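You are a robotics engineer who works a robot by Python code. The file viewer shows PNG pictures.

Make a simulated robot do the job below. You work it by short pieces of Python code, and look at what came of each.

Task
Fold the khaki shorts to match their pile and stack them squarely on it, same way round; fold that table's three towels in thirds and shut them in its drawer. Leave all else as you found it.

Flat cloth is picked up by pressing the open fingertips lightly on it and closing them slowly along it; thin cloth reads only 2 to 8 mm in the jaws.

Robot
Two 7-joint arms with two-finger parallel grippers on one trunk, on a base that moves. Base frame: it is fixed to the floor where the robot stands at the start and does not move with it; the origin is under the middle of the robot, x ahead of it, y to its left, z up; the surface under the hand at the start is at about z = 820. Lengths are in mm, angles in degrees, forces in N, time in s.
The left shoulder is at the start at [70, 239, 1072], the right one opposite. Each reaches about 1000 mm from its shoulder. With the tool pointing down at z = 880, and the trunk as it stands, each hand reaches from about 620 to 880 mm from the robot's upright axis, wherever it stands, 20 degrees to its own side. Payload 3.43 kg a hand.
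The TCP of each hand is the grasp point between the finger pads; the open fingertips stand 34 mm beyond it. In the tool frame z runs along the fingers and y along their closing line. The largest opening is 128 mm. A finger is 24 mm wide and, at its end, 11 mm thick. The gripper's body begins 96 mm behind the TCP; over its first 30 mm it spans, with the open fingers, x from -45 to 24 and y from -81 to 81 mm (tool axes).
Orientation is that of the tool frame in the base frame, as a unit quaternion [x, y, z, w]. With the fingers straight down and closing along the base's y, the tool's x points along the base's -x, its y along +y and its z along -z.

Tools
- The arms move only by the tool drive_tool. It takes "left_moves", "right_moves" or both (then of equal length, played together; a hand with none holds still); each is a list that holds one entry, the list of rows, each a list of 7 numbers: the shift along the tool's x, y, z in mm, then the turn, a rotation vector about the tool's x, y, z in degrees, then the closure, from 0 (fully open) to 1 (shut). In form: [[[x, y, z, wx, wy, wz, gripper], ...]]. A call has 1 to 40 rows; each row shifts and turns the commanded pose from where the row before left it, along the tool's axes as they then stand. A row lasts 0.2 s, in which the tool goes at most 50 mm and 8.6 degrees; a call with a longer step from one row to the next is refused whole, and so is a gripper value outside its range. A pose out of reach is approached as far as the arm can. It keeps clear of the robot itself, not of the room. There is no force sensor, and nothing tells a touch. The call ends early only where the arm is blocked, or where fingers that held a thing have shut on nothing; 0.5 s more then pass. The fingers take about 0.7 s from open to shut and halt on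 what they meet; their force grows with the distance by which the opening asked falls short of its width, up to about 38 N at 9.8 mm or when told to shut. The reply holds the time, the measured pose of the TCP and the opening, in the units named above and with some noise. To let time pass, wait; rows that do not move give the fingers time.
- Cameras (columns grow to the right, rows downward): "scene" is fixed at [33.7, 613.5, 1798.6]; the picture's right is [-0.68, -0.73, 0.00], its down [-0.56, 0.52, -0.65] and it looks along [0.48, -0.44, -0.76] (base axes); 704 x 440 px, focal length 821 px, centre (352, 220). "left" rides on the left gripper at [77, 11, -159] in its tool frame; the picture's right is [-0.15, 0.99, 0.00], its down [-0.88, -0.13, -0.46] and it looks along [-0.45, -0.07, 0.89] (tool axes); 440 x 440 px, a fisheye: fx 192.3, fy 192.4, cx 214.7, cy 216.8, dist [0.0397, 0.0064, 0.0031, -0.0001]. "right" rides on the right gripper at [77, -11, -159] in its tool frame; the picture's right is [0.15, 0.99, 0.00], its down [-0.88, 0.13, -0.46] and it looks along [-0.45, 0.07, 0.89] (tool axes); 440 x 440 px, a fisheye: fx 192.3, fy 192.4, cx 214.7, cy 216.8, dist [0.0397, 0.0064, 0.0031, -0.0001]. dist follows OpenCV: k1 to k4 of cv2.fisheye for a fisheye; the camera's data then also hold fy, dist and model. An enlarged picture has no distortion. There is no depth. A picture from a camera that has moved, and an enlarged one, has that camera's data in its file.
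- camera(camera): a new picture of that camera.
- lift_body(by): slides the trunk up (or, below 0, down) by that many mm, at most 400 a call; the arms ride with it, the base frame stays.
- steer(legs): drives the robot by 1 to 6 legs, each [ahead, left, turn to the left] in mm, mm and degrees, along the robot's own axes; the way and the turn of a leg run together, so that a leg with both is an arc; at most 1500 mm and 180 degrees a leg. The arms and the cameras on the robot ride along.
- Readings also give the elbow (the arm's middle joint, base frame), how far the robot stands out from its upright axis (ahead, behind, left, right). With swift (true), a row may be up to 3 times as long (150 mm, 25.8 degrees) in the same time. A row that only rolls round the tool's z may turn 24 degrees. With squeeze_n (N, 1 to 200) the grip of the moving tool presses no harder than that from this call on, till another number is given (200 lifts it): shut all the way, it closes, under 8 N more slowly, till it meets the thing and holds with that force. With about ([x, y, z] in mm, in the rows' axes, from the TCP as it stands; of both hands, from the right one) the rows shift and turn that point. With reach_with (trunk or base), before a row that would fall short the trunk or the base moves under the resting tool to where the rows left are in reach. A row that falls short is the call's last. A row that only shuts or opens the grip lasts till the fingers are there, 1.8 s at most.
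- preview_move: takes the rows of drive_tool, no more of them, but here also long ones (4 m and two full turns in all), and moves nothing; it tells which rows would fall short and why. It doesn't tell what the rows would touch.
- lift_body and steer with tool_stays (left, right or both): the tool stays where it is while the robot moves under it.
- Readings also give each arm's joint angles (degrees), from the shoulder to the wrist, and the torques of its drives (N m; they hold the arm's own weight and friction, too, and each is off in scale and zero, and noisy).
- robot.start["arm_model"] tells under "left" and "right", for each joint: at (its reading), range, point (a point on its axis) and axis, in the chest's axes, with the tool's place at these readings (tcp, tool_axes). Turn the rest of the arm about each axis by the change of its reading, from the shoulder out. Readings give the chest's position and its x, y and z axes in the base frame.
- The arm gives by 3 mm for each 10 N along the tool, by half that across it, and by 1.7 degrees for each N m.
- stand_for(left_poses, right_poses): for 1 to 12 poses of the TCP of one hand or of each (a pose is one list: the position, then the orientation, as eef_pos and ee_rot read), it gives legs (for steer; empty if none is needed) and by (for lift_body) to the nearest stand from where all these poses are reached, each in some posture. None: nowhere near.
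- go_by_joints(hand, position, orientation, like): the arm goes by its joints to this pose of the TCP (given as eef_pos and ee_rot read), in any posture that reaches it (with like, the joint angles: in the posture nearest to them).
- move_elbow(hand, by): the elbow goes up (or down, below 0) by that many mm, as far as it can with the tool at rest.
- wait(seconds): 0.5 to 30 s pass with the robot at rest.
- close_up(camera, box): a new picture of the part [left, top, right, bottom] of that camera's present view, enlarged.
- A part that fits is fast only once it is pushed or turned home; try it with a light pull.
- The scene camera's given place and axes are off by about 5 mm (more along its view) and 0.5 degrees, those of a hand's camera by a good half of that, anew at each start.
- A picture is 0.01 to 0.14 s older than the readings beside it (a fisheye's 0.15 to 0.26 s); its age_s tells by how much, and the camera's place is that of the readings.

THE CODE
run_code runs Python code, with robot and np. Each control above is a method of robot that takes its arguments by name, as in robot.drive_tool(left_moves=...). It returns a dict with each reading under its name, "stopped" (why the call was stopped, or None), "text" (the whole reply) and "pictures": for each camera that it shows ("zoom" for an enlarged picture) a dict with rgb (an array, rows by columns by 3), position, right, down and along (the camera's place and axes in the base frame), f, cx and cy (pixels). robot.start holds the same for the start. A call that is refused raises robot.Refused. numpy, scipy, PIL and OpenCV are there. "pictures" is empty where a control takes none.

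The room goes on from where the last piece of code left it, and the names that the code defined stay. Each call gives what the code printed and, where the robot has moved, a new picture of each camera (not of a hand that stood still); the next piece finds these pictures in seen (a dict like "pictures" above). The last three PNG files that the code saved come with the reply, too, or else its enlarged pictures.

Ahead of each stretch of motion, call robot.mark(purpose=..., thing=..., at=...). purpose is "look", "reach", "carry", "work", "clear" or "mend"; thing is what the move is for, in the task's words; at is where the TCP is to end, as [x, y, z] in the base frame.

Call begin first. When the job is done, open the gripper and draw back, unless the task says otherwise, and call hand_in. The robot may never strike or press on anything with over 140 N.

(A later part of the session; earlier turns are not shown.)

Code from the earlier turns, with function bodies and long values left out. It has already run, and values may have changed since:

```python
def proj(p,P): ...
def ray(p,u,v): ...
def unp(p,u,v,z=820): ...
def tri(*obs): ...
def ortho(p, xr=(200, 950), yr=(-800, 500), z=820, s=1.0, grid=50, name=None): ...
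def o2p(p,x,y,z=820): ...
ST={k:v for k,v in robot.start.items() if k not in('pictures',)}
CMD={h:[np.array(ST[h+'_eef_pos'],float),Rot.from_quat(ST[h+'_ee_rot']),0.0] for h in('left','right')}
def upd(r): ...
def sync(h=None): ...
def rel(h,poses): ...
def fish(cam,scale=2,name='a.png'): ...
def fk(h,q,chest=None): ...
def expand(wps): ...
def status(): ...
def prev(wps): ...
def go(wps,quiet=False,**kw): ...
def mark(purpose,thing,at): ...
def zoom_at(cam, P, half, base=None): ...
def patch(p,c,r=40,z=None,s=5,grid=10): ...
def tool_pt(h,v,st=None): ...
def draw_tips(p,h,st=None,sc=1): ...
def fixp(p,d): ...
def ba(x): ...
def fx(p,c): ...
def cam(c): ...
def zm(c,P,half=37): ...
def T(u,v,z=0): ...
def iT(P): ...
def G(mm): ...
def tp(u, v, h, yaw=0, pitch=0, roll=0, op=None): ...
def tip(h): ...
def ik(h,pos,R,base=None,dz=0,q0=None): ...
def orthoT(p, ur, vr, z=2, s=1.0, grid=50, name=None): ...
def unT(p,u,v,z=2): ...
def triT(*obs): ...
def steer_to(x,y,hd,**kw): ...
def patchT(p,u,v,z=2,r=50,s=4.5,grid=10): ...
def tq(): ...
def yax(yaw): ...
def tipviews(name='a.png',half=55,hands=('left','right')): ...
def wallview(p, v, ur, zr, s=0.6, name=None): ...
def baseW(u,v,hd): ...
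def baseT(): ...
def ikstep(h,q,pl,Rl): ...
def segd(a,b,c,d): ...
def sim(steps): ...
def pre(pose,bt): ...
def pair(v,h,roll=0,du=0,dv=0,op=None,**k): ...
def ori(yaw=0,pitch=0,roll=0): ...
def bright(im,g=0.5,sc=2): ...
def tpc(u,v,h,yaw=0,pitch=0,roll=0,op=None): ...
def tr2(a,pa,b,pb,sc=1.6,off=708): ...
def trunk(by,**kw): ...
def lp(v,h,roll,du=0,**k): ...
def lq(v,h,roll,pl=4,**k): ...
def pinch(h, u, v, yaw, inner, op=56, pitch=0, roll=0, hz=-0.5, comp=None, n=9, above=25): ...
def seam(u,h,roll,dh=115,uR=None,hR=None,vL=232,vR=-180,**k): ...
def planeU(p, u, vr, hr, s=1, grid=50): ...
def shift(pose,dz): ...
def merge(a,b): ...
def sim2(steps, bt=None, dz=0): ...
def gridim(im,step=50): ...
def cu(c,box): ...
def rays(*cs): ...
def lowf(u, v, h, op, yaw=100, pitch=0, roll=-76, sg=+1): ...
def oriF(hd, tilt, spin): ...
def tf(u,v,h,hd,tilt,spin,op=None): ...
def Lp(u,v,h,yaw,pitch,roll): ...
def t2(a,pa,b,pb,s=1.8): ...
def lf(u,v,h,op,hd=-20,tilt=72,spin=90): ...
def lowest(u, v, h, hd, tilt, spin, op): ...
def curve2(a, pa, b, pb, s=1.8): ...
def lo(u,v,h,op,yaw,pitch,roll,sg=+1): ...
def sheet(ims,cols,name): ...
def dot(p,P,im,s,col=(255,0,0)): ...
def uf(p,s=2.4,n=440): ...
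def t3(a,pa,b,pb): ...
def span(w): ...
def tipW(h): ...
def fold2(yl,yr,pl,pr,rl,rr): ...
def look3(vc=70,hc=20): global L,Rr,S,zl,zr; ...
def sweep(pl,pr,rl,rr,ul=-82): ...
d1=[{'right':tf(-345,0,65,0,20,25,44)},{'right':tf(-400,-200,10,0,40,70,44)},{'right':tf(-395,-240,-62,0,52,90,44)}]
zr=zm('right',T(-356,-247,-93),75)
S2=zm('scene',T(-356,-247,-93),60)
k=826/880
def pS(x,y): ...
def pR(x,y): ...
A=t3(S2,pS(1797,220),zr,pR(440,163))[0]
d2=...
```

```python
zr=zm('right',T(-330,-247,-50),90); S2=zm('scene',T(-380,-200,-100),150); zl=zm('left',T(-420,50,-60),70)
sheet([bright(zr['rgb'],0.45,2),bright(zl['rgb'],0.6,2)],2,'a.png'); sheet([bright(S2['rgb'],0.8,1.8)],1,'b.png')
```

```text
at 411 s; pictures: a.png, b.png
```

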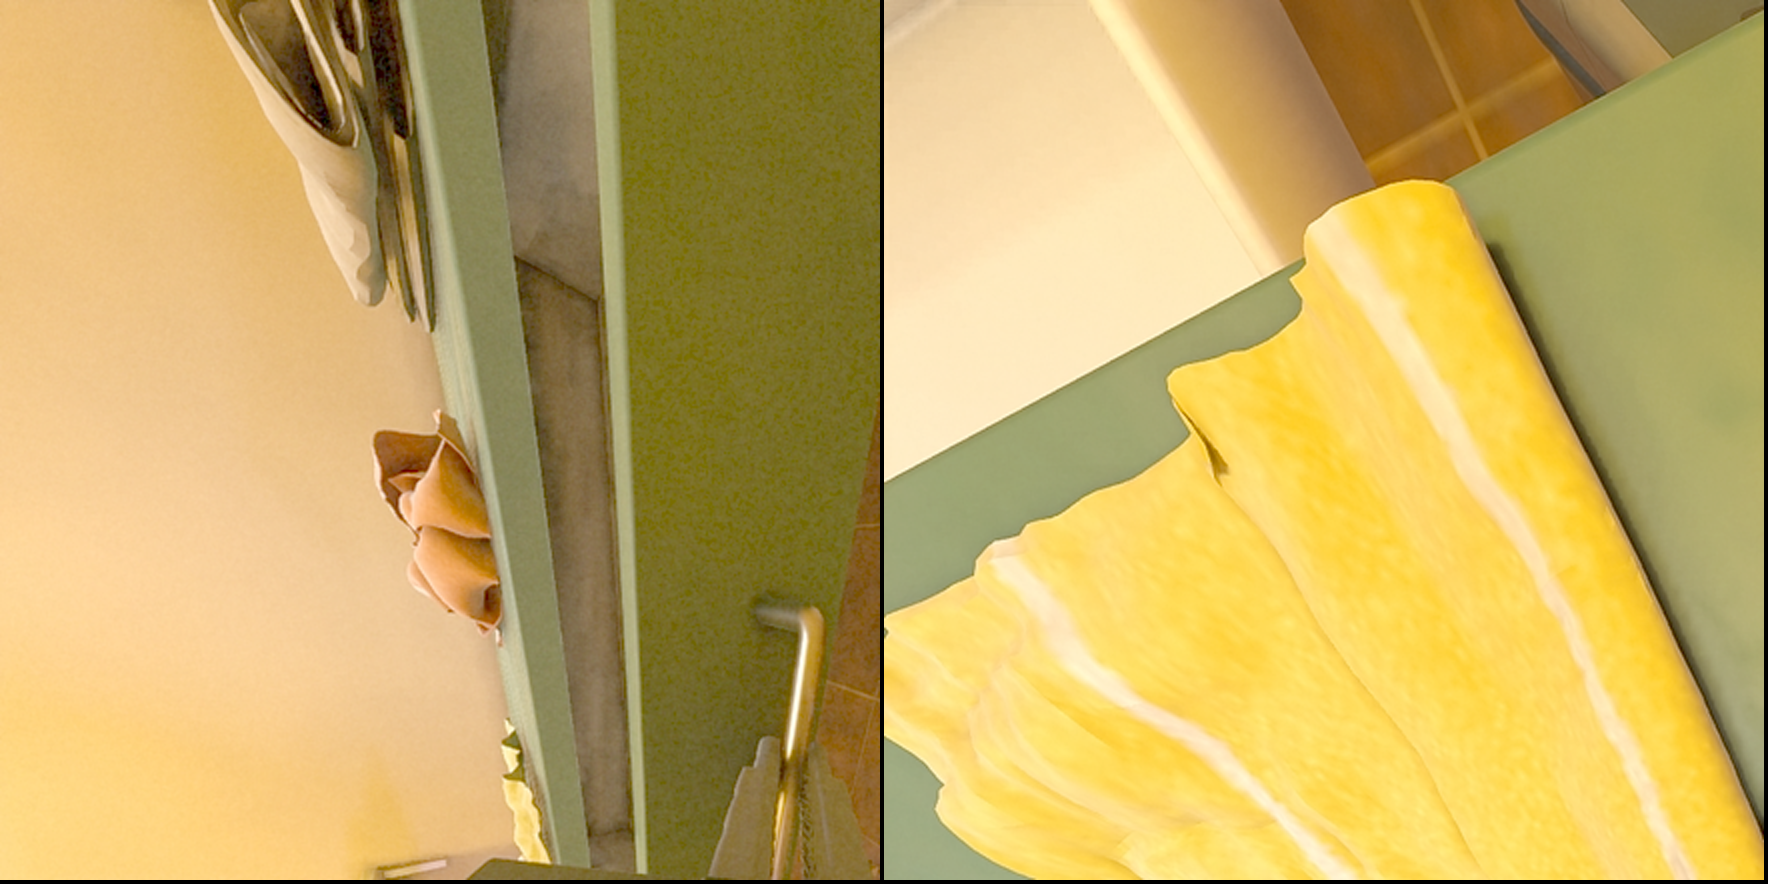

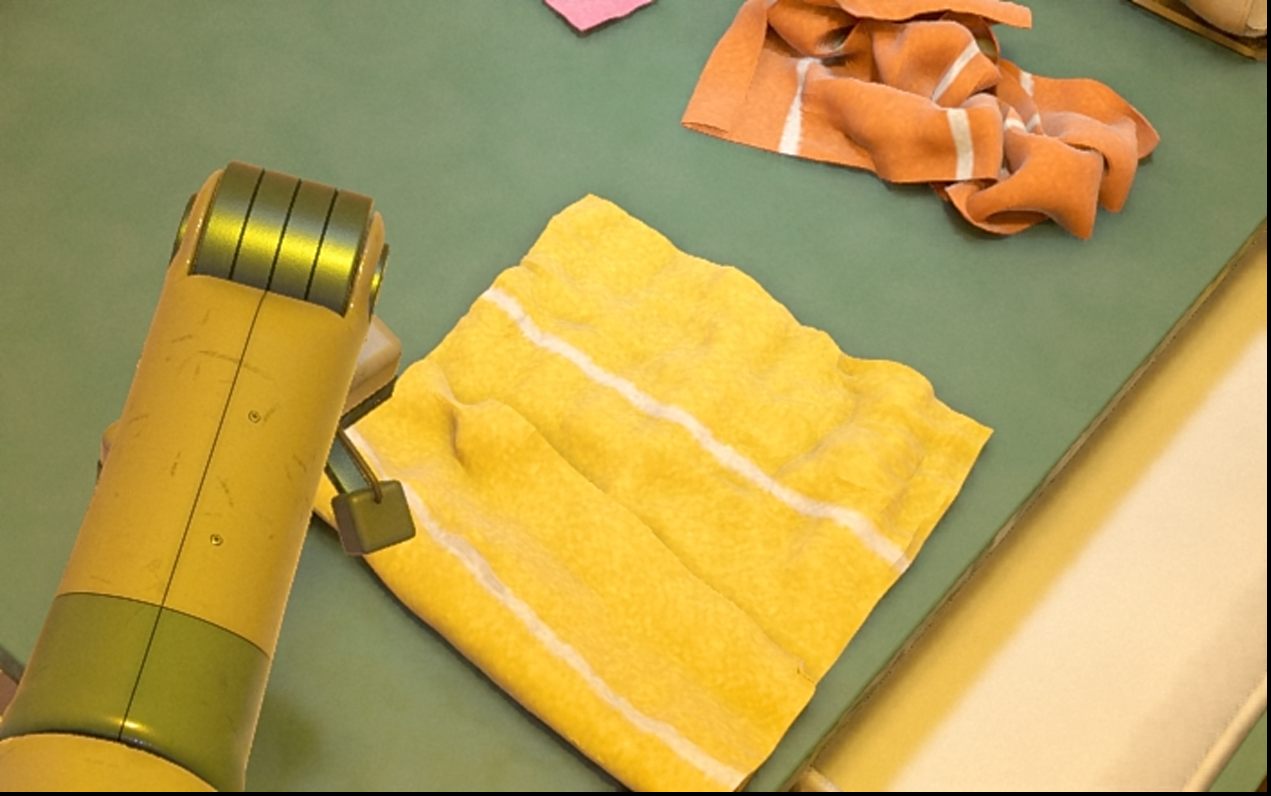

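```python
for hh in(-120,-128,-135):
    print(hh,unT(zr,598/2,303/2,hh),unT(zr,632/2,828/2,hh))
S=cam('scene'); L=cam('left')
a=orthoT(S,(-620,-300),(-620,140),z=-30,s=1.2,grid=20); b=orthoT(L,(-620,-300),(-620,140),z=-30,s=1.2,grid=20)
c=orthoT(S,(-620,-300),(-620,140),z=-130,s=1.2,grid=20); d=orthoT(L,(-620,-300),(-620,140),z=-130,s=1.2,grid=20)
sheet([a,b,c,d],2,'a.png')
```

```text
-120 [-138.2 -541.3 -120. ] [-147.3   39.1 -120. ]
-128 [-107. -554. -128.] [-116.6   59.7 -128. ]
-135 [ -79.7 -565.1 -135. ] [ -89.8   77.7 -135. ]
at 411 s; pictures: a.png
```

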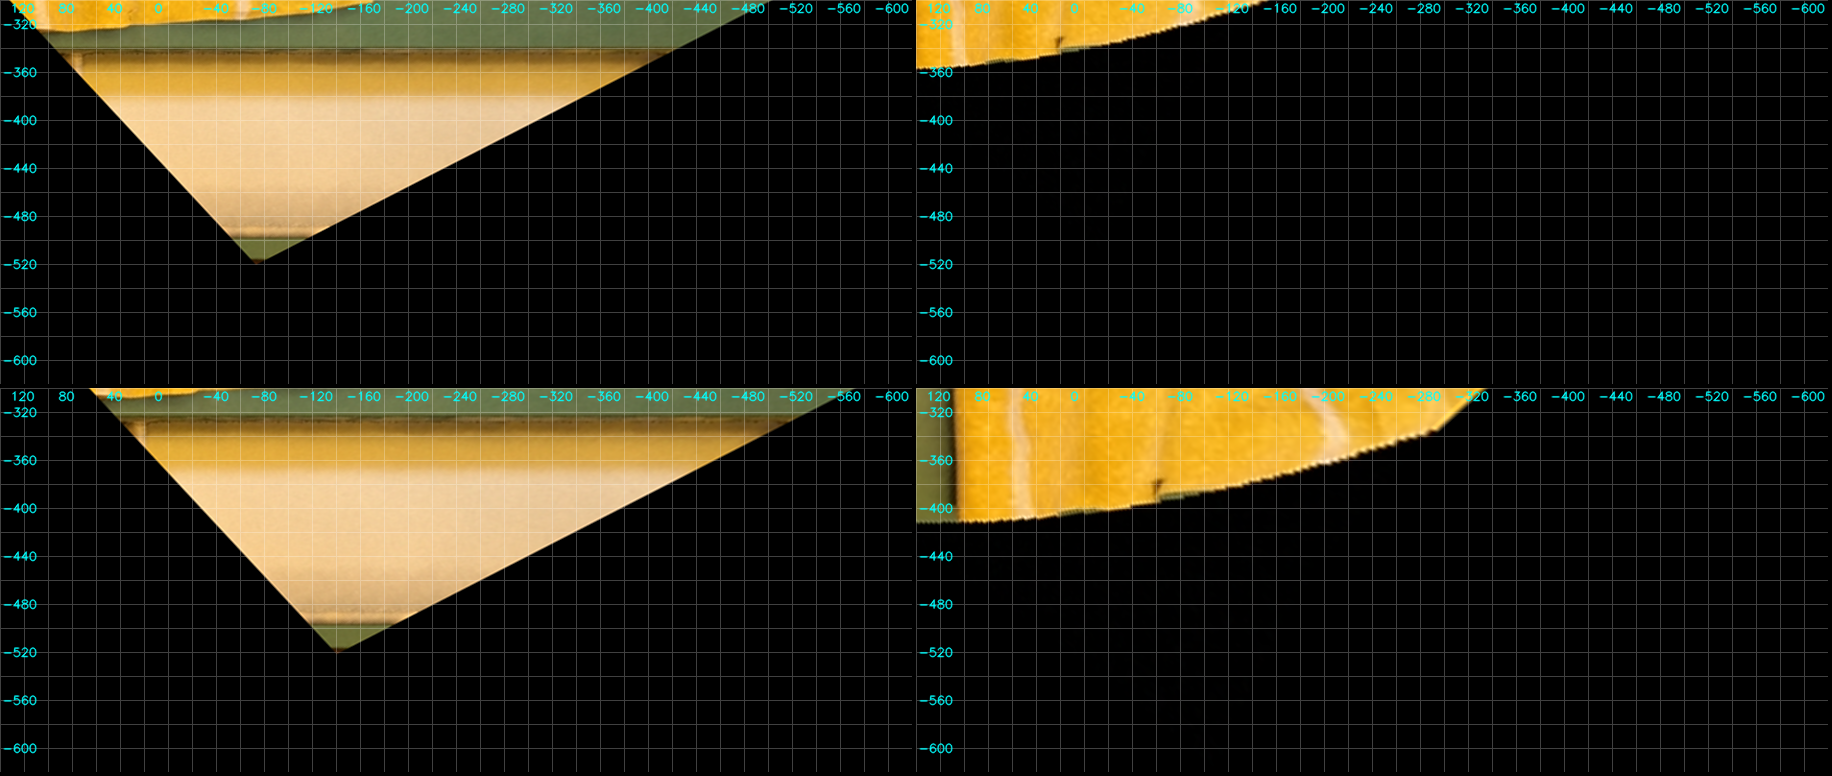

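```python
for uu,vv in[(-630,22),(-660,10),(-690,10)]:
    r=go([{'right':tf(uu,-244,-103.5,0,52,90,0),'v':vv}],quiet=True)
    e=np.array(ST['right_eef_pos'])-CMD['right'][0]
    print(uu,tip('right'),e.round(1),ST['right_opening'],ST['right_joint torques'],r['stopped'])
    if r['stopped'] or np.linalg.norm(e)>6: break
zr=zm('right',tipW('right'),50); sheet([bright(zr['rgb'],0.5,1.6)],1,'a.png')
```

```text
-630 [-626.7 -244.8 -103.2] [ 3.  -0.4 -0.1] 11.6 [-2.44, 22.25, -4.72, 2.87, 0.34, 0.18, 0.01] None
-660 [-656.9 -244.8 -103.1] [ 2.8 -0.4 -0. ] 11.6 [-3.54, 22.62, -7.13, 2.24, 0.22, 0.44, -0.1] None
-690 [-680.5 -244.8 -103.1] [ 9.2  0.1 -0. ] 11.6 [-12.63, 24.57, -14.45, 3.16, 0.96, 1.2, -0.14] None
at 414 s; pictures: scene, right, a.png
```

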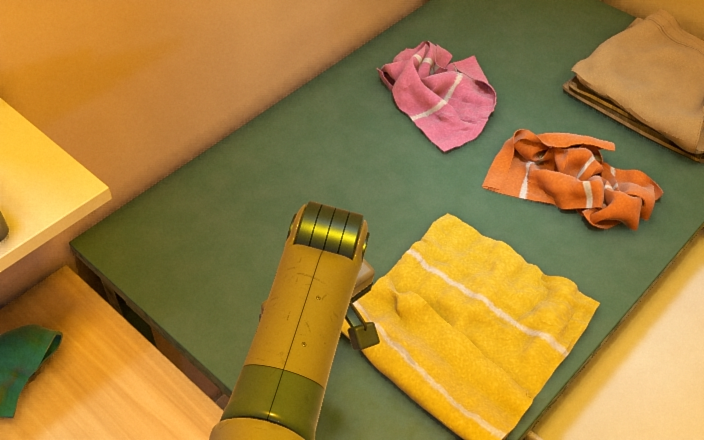

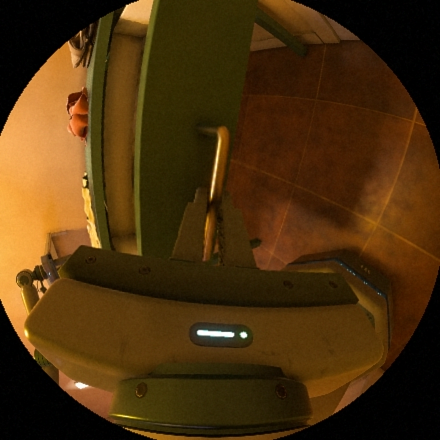

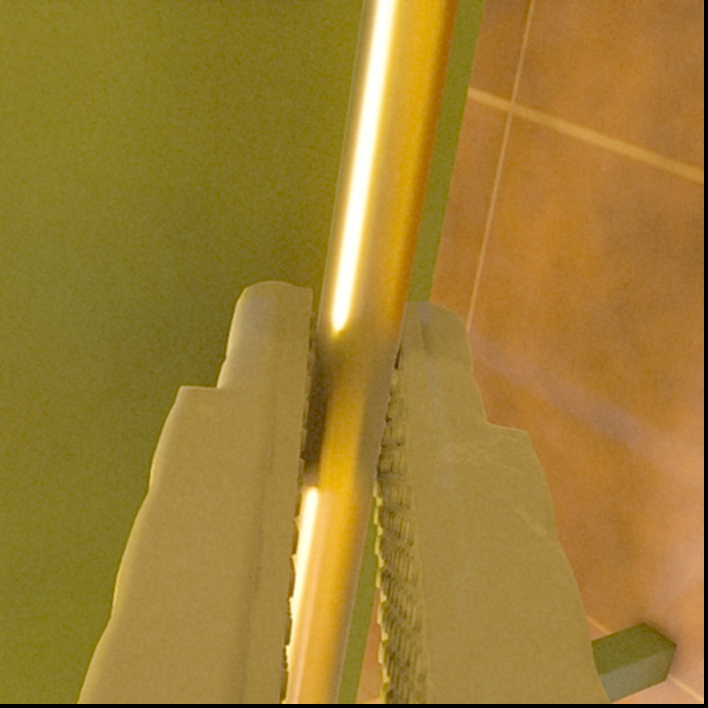

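```python
g0=[{'right':tf(-682,-244,-103.5,0,52,90,30),'n':2},{'right':tf(-722,-244,-70,0,52,90,34),'v':26}]
g1=[{'right':tf(-700,-240,8,0,42,75,44)},{'right':tf(-450,-140,40,0,15,30,44)},{'right':tp(-305,156,52,0,10,-5,44),'left':tp(-88,150,52,-2,8,-5,44)}]
g2=[{'left':tp(-88,150,1,-2,8,-5,44),'right':tp(-298,156,1,0,10,-5,44)},{'left':tp(-88,135,6,-2,8,-48,0),'right':tp(-298,140,6,0,10,-48,0)}]
sim([('arms',g0+g1+g2)]); print(prev(g0+g1+g2))
```

```text
gap 348 vmin -432 | r e0 q[16, 84, -121, 110, -79, -69, 61] el[-819, -367, 368]
  gap 348 vmin -435 | r e0 q[13, 87, -123, 113, -84, -73, 61] el[-831, -370, 392]
  gap 348 vmin -437 | r e0 q[17, 105, -116, 131, -77, -50, 69] el[-864, -362, 523]
  gap 348 vmin -439 | r e16 q[28, 80, -52, 135, 56, -70, 22] el[-760, -367, 371]
  gap 57 vmin -416 | l e0 q[77, -7, -84, 42, 73, -76, 51] el[-354, 421, 356] | r e0 q[52, 24, -62, 114, 49, -113, 67] el[-477, -115, 210]
  gap 45 vmin -181 | l e0 q[73, -9, -85, 36, 72, -72, 48] el[-365, 405, 330] | r e0 q[49, 24, -65, 110, 44, -107, 64] el[-492, -116, 192]
  gap 31 vmin -160 | l e0 q[58, 8, -64, 52, 92, -51, 28] el[-385, 538, 235] | r e0 q[76, 3, -114, 90, 63, -114, 85] el[-380, 34, 330]
31 rows: every row is in reach
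True
at 414 s; pictures: scene
```

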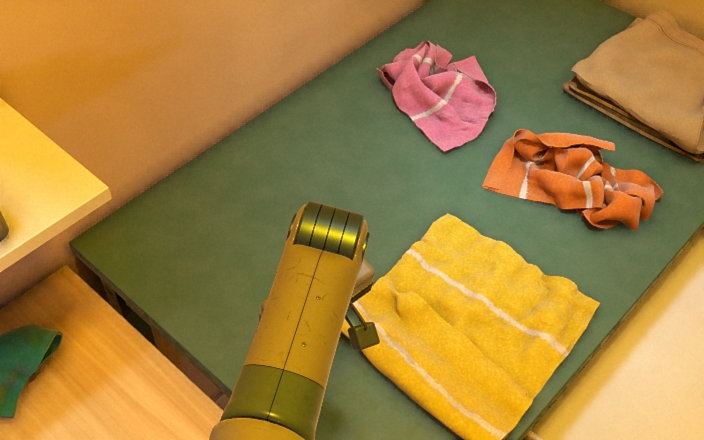

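```python
g1[0]={'right':tf(-705,-240,16,0,42,75,44)}
mark('clear','drawer handle',g0[-1]['right'][0]); go(g0+g1[:1],quiet=True)
RD=cam('right')
mark('reach','yellow towel, first fold',g2[0]['right'][0]); go(g1[1:])
L=cam('left'); Rr=cam('right')
zl=zm('left',T(-88,140,10),55); zr=zm('right',T(-305,140,10),55)
sheet([bright(zl['rgb'],0.7,2),bright(zr['rgb'],0.7,2)],2,'b.png')
b=orthoT(L,(-360,0),(-160,240),z=8,s=1.7,grid=20); c=orthoT(Rr,(-360,0),(-160,240),z=8,s=1.7,grid=20)
d=orthoT(Rr,(-700,-300),(-600,140),z=-30,s=1.2,grid=20); e=orthoT(RD,(-700,-300),(-600,140),z=-30,s=1.2,grid=20)
sheet([b,c],2,'a.png'); sheet([bright(d,0.6,1),bright(e,0.6,1)],2,'c.png')
```

```text
left [488.8, 191.2, 907.6] err [0.9 0.7 0.4] 0.2 open 42.6 elbow [200.0, 437.0, 1179.0] q [77.0, -7.3, -83.6, 40.8, 72.2, -76.2, 50.8]
right [269.5, 179.4, 907.7] err [-0.3 -0.2  0.3] 0.1 open 43.8 elbow [146.0, -129.0, 1099.0] q [63.0, 28.1, -76.7, 114.5, 57.0, -101.9, 75.2]
chest [-273.7, 280.2, 1270.3] base [-274.8, 279.7, 0.1] t 420.7
at 421 s; pictures: scene, right, left, b.png, a.png, c.png
```

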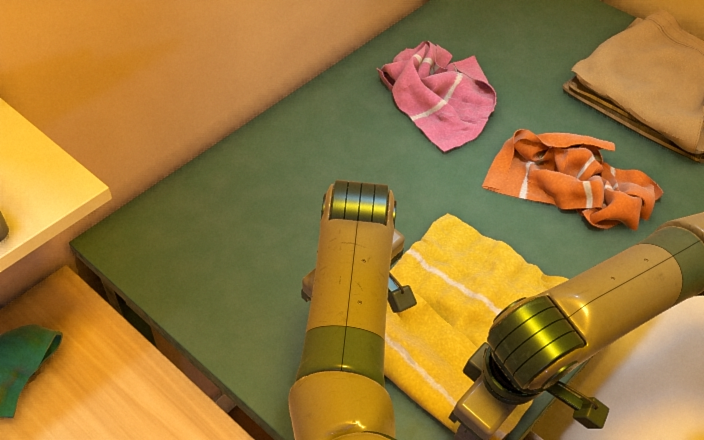

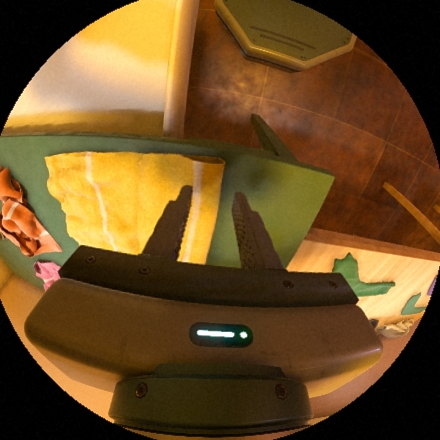

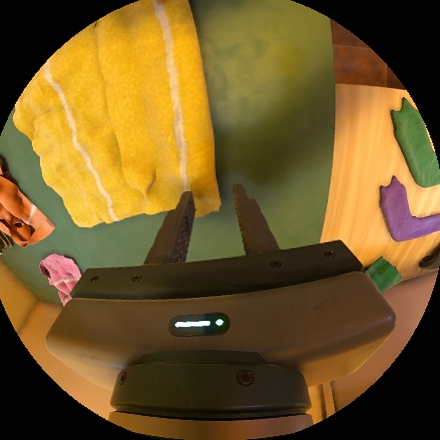

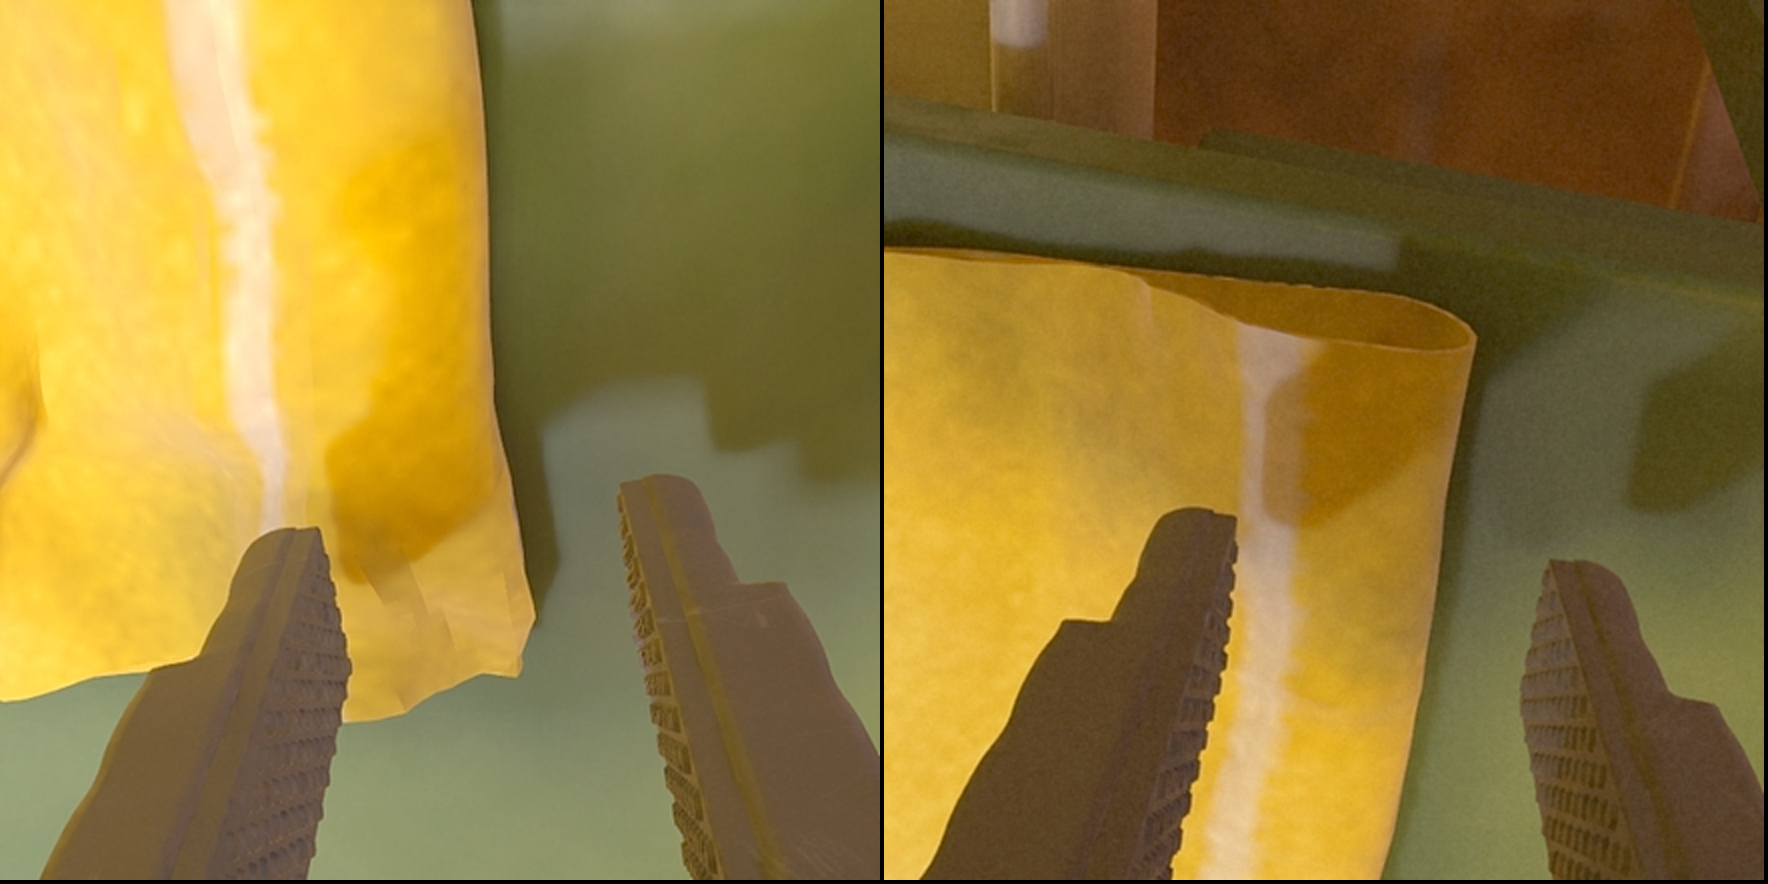

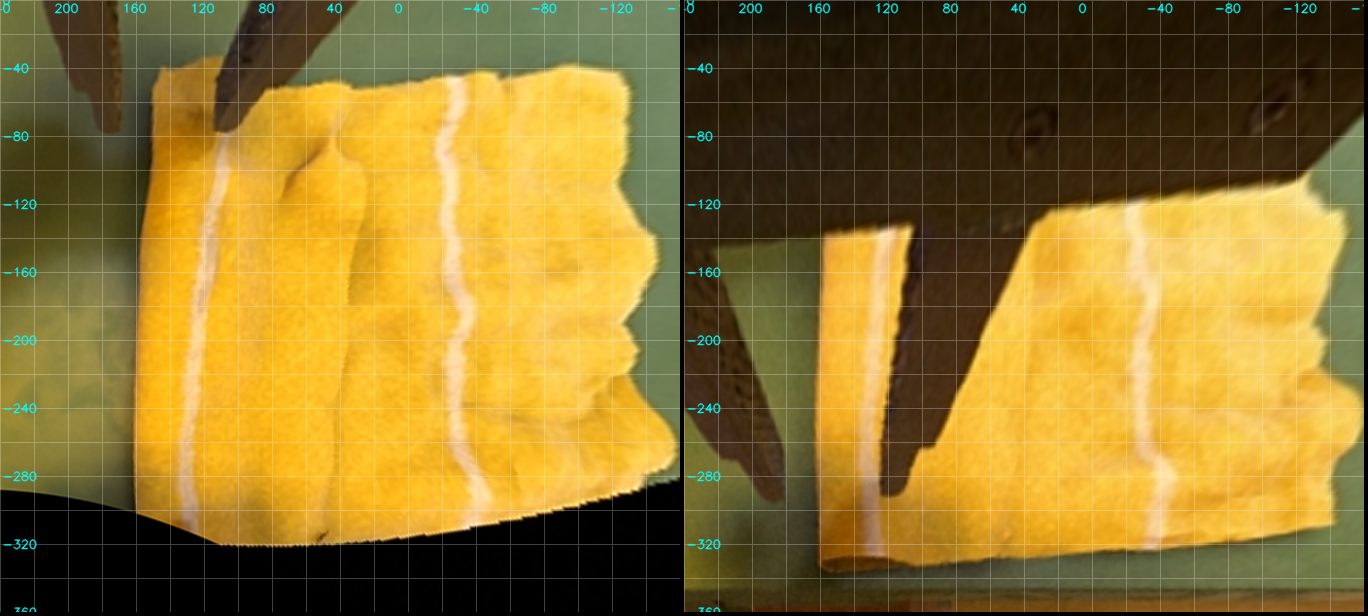

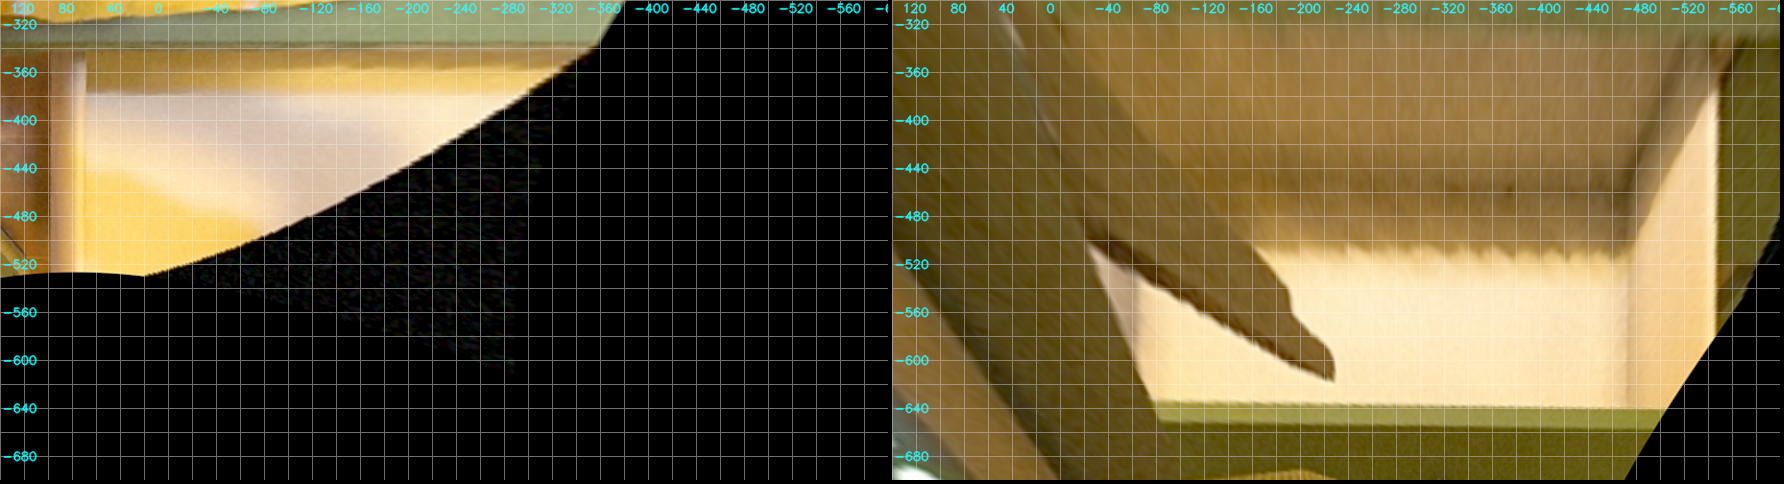

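```python
p1=[{'left':tp(-88,141,24,-2,8,-5,44),'right':tp(-298,152,24,0,10,-5,44)},{'left':tp(-88,141,1.2,-2,8,-5,44),'right':tp(-298,152,1.2,0,10,-5,44),'v':12}]
p2=[{'left':tp(-88,126,2.2,-2,8,-6,14),'right':tp(-298,137,2.2,0,10,-6,14),'n':5}]
go(p1+p2)
zl=zm('left',tipW('left'),40); zr=zm('right',tipW('right'),40)
sheet([bright(zl['rgb'],0.7,2),bright(zr['rgb'],0.7,2)],2,'b.png')
```

```text
left [492.4, 166.8, 856.9] err [ 2.7 -0.4 -0.5] 0.3 open 14.5 elbow [176.1, 372.0, 1161.0] q [73.5, -16.3, -82.0, 22.0, 71.5, -70.0, 41.3]
right [278.0, 161.0, 858.1] err [-0.2 -0.8  0.5] 0.3 open 13.6 elbow [130.0, -140.0, 1079.0] q [59.4, 29.7, -78.9, 110.9, 51.8, -97.3, 71.8]
chest [-273.9, 279.8, 1270.3] base [-274.8, 279.7, 0.1] t 423.1
at 423 s; pictures: scene, right, left, b.png
```

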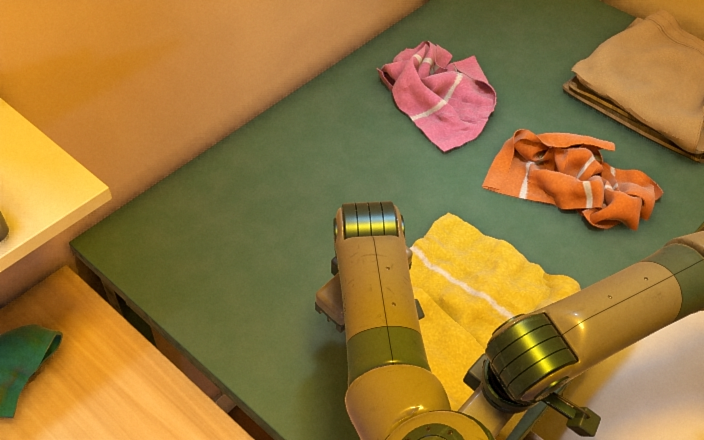

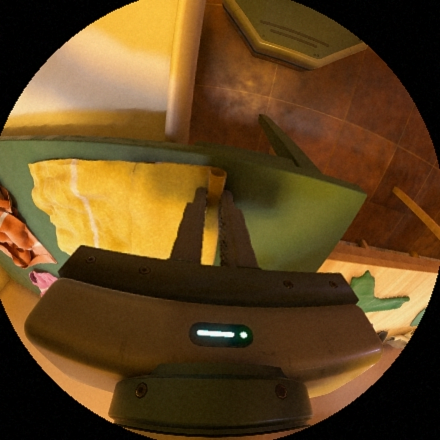

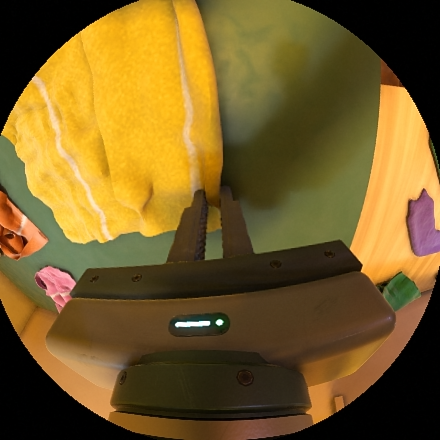

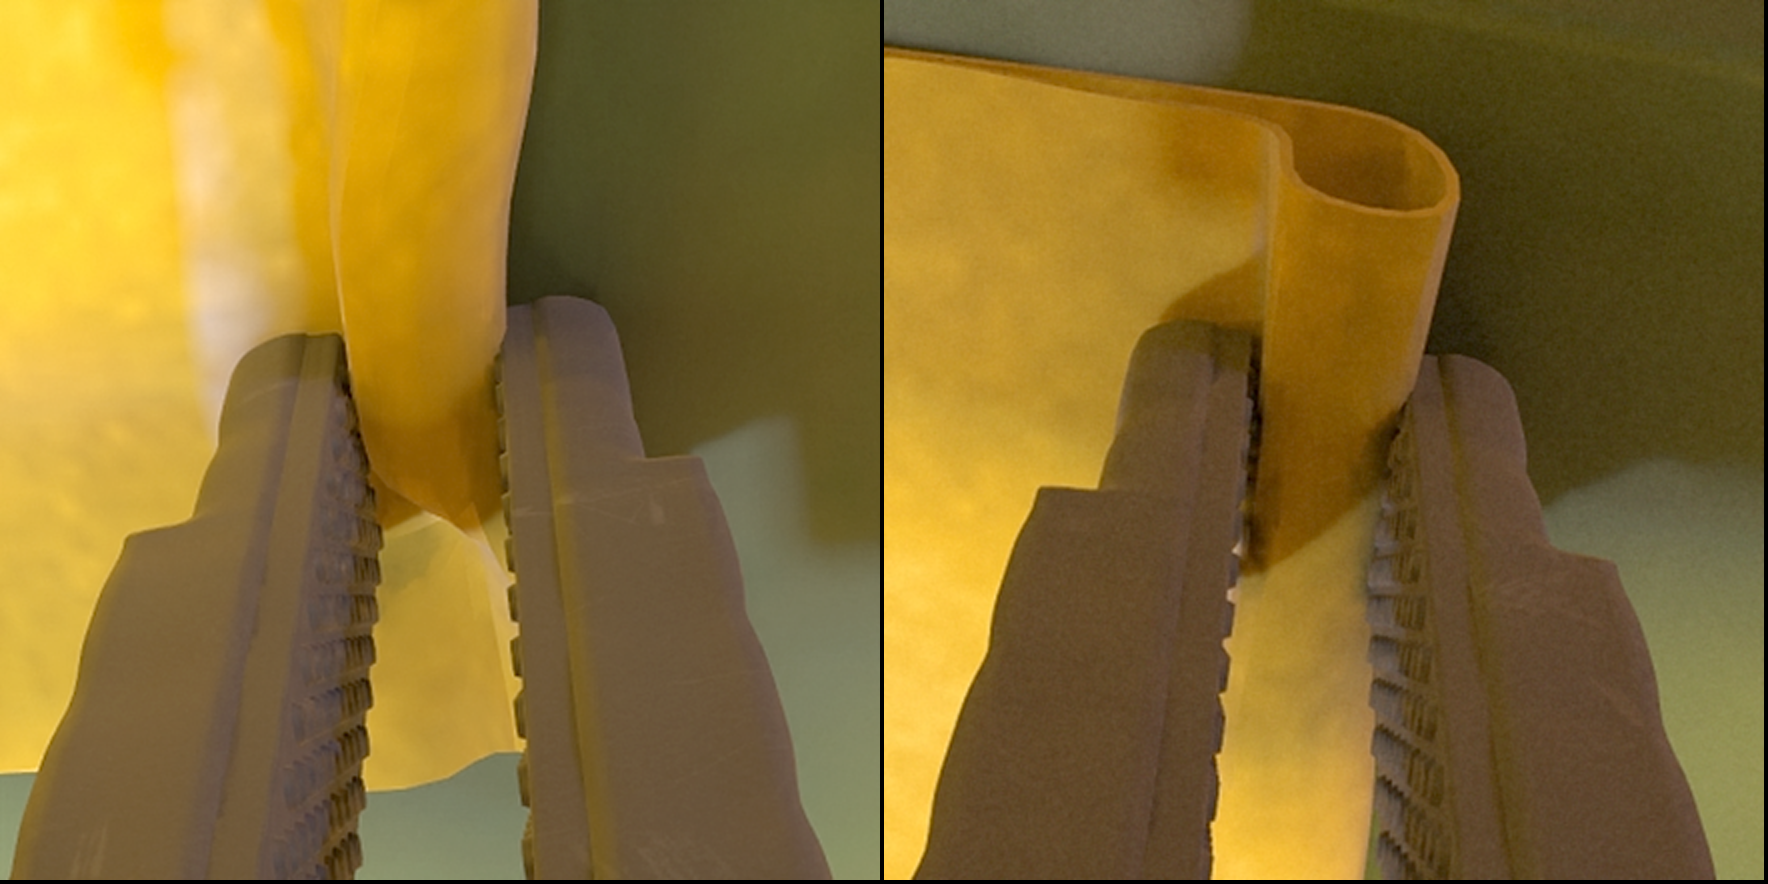

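```python
p3=[{'left':tp(-88,122.5,2.2,-2,8,-6,7),'right':tp(-298,133.5,2.2,0,10,-6,7),'n':1},{'left':(None,None,None),'n':1},
    {'left':tp(-88,121,7,-2,8,-27,7),'right':tp(-298,132,7,0,10,-27,7)},
    {'left':tp(-88,119,10,-2,8,-46,7),'right':tp(-298,130,10,0,10,-46,7)},
    {'left':tp(-88,118,9,-2,8,-46,0),'right':tp(-298,129,9,0,10,-46,0),'n':1},{'left':(None,None,None),'n':2}]
print(prev(p3)); go(p3)
zl=zm('left',tipW('left'),40); zr=zm('right',tipW('right'),40)
sheet([bright(zl['rgb'],0.7,2),bright(zr['rgb'],0.7,2)],2,'b.png')
```

```text
11 rows: every row is in reach
True
left [490.3, 181.3, 854.9] err [0.8 1.4 0.8] 0.2 open 8.4 elbow [168.0, 534.0, 1069.0] q [60.1, 5.4, -65.5, 48.9, 89.7, -51.0, 29.6]
right [276.8, 174.1, 855.3] err [-0.4 -0.2  1. ] 0.1 open 2.6 elbow [207.0, 31.0, 1163.0] q [77.2, 5.7, -113.9, 93.2, 63.1, -111.8, 85.5]
chest [-274.0, 281.7, 1270.6] base [-274.8, 279.7, 0.1] t 426.1
at 426 s; pictures: scene, right, left, b.png
```

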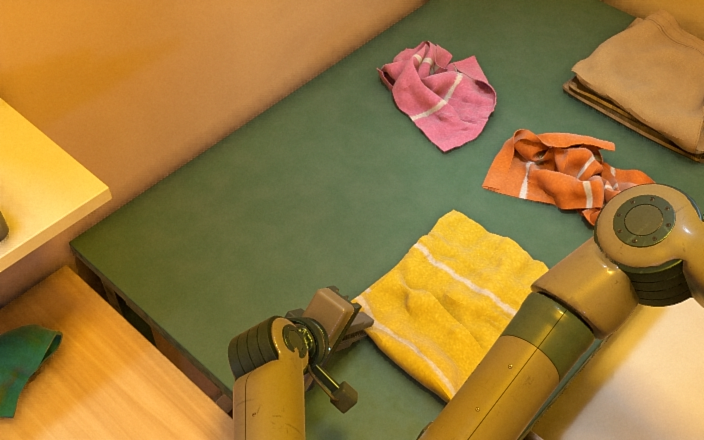

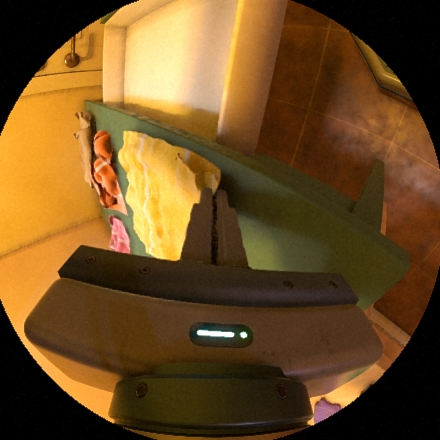

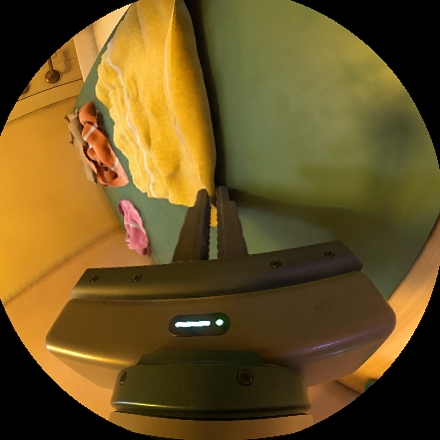

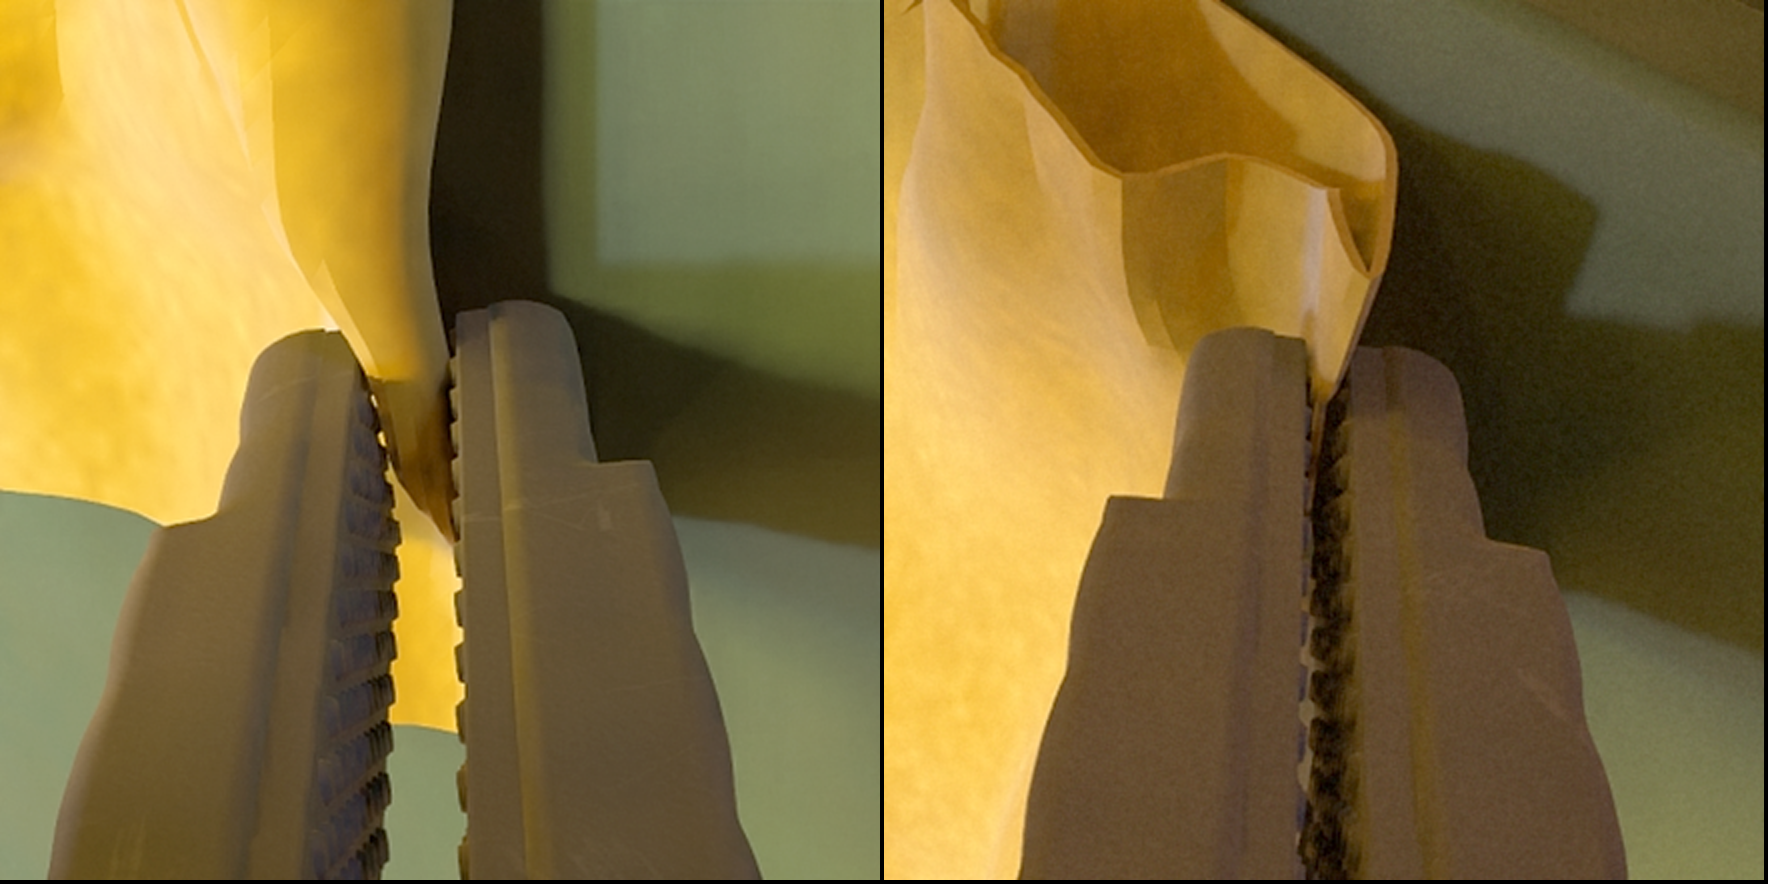

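```python
S2=zm('scene',T(-120,100,10),60); zl=zm('left',T(-200,100,10),90); zr=zm('right',T(-320,80,10),60)
sheet([bright(S2['rgb'],0.9,1.8)],1,'a.png'); sheet([bright(zl['rgb'],0.7,2),bright(zr['rgb'],0.7,2)],2,'b.png')
```

```text
at 426 s; pictures: a.png, b.png
```

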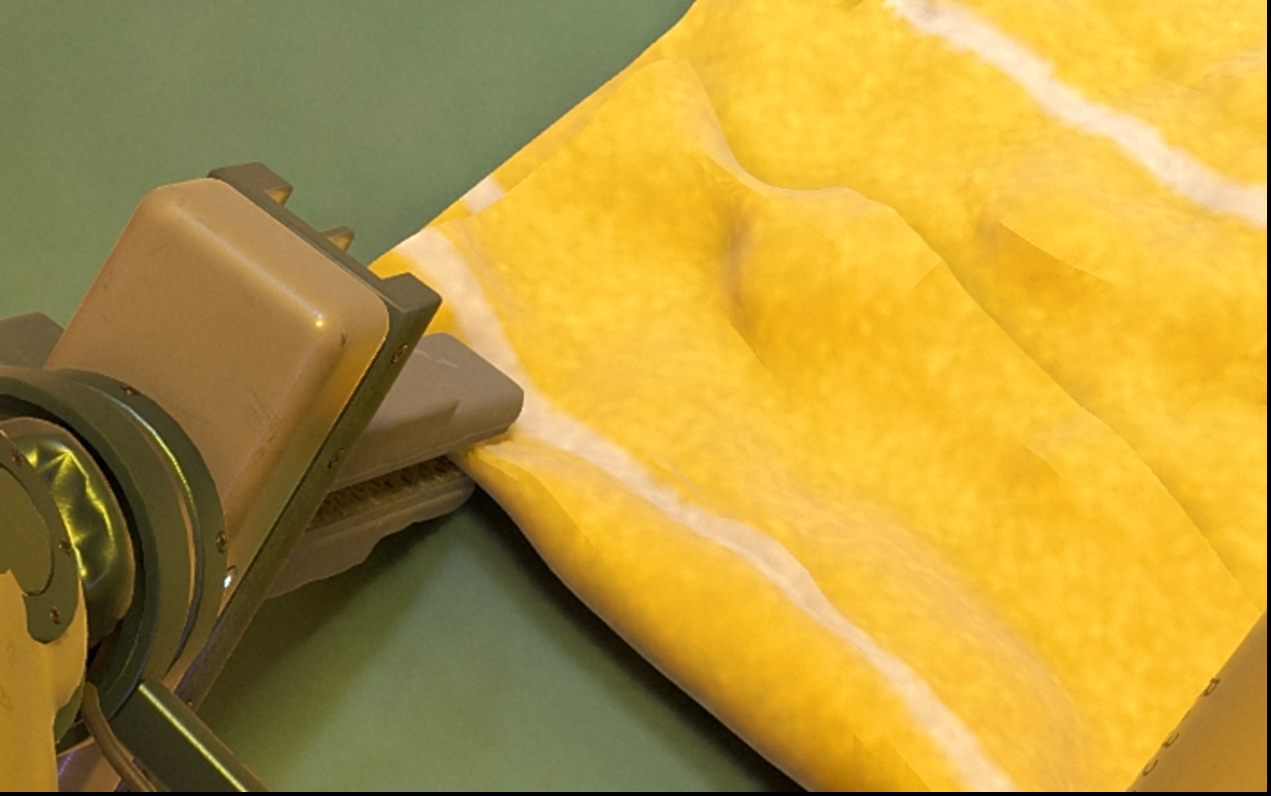

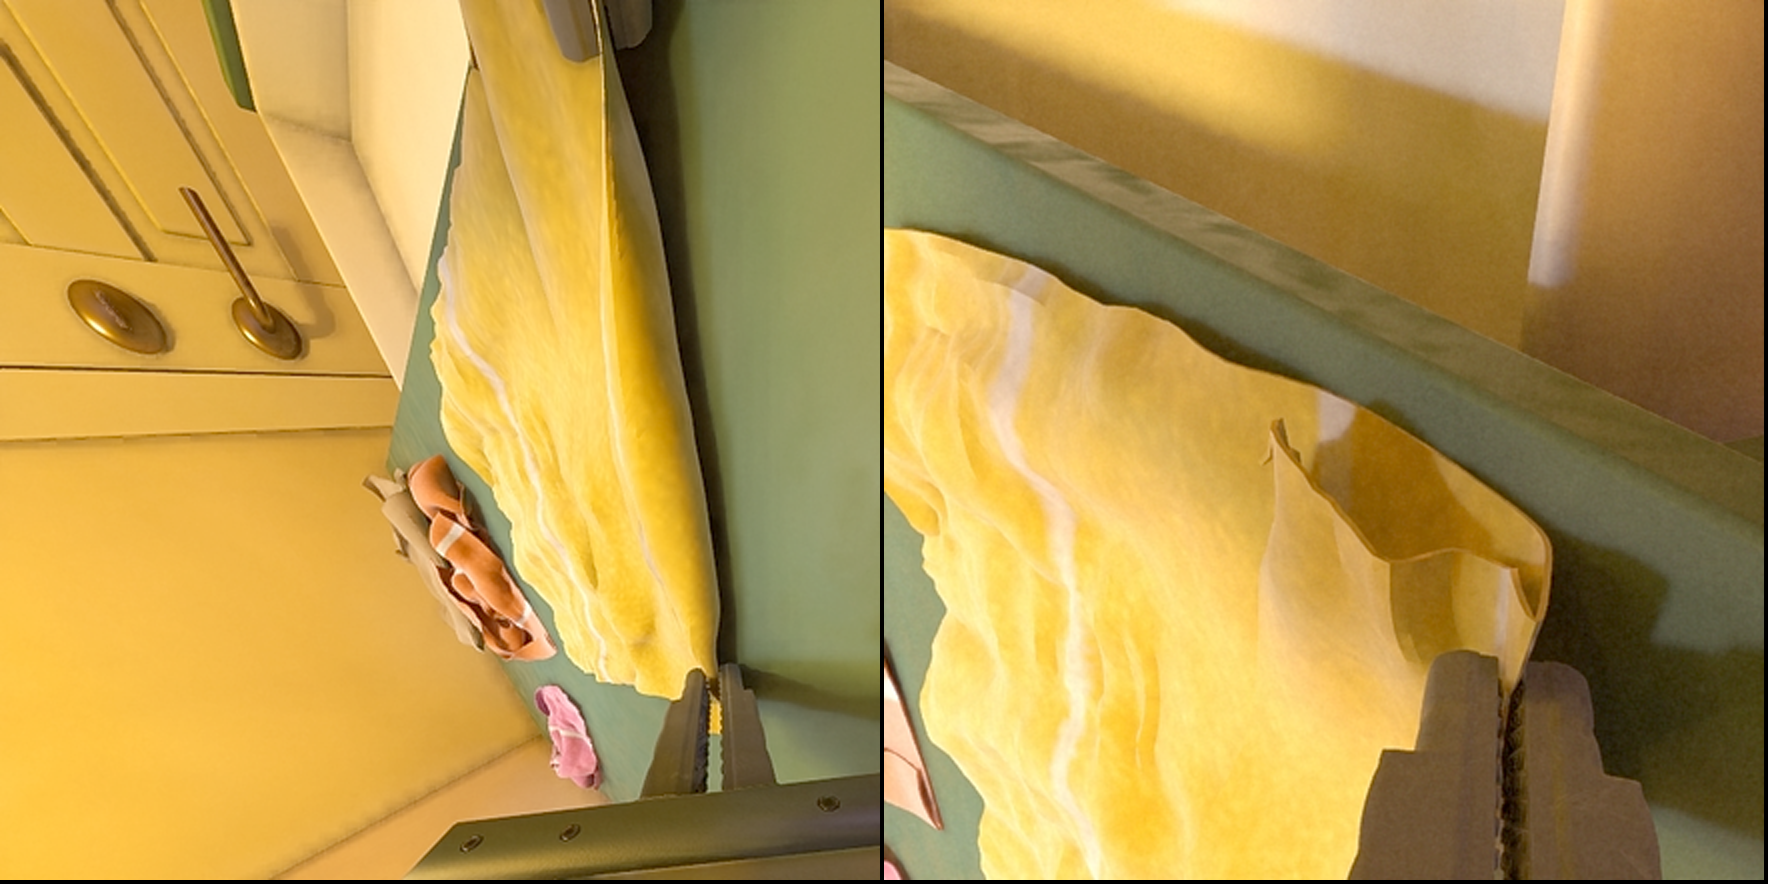

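```python
mark('reach','yellow towel, first fold',CMD['right'][0])
go([{'right':tp(-298,126,12.5,0,10,-46,13),'n':2},{'right':(None,None,None),'n':1}])
zr=zm('right',tipW('right'),40); zr2=zm('right',T(-320,80,10),60)
sheet([bright(zr['rgb'],0.7,2),bright(zr2['rgb'],0.7,2)],2,'b.png')
```

```text
left [490.3, 181.3, 854.9] err [0.8 1.4 0.8] 0.2 open 8.1 elbow [168.0, 534.0, 1069.0] q [60.1, 5.4, -65.5, 48.9, 89.7, -51.0, 29.5]
right [277.0, 170.6, 858.2] err [-0.5 -0.7  0.4] 0.2 open 12.8 elbow [211.0, 34.0, 1178.0] q [79.4, 5.3, -116.6, 93.8, 65.6, -109.5, 86.7]
chest [-274.0, 281.6, 1270.9] base [-274.8, 279.7, 0.1] t 427.0
at 427 s; pictures: scene, right, b.png
```

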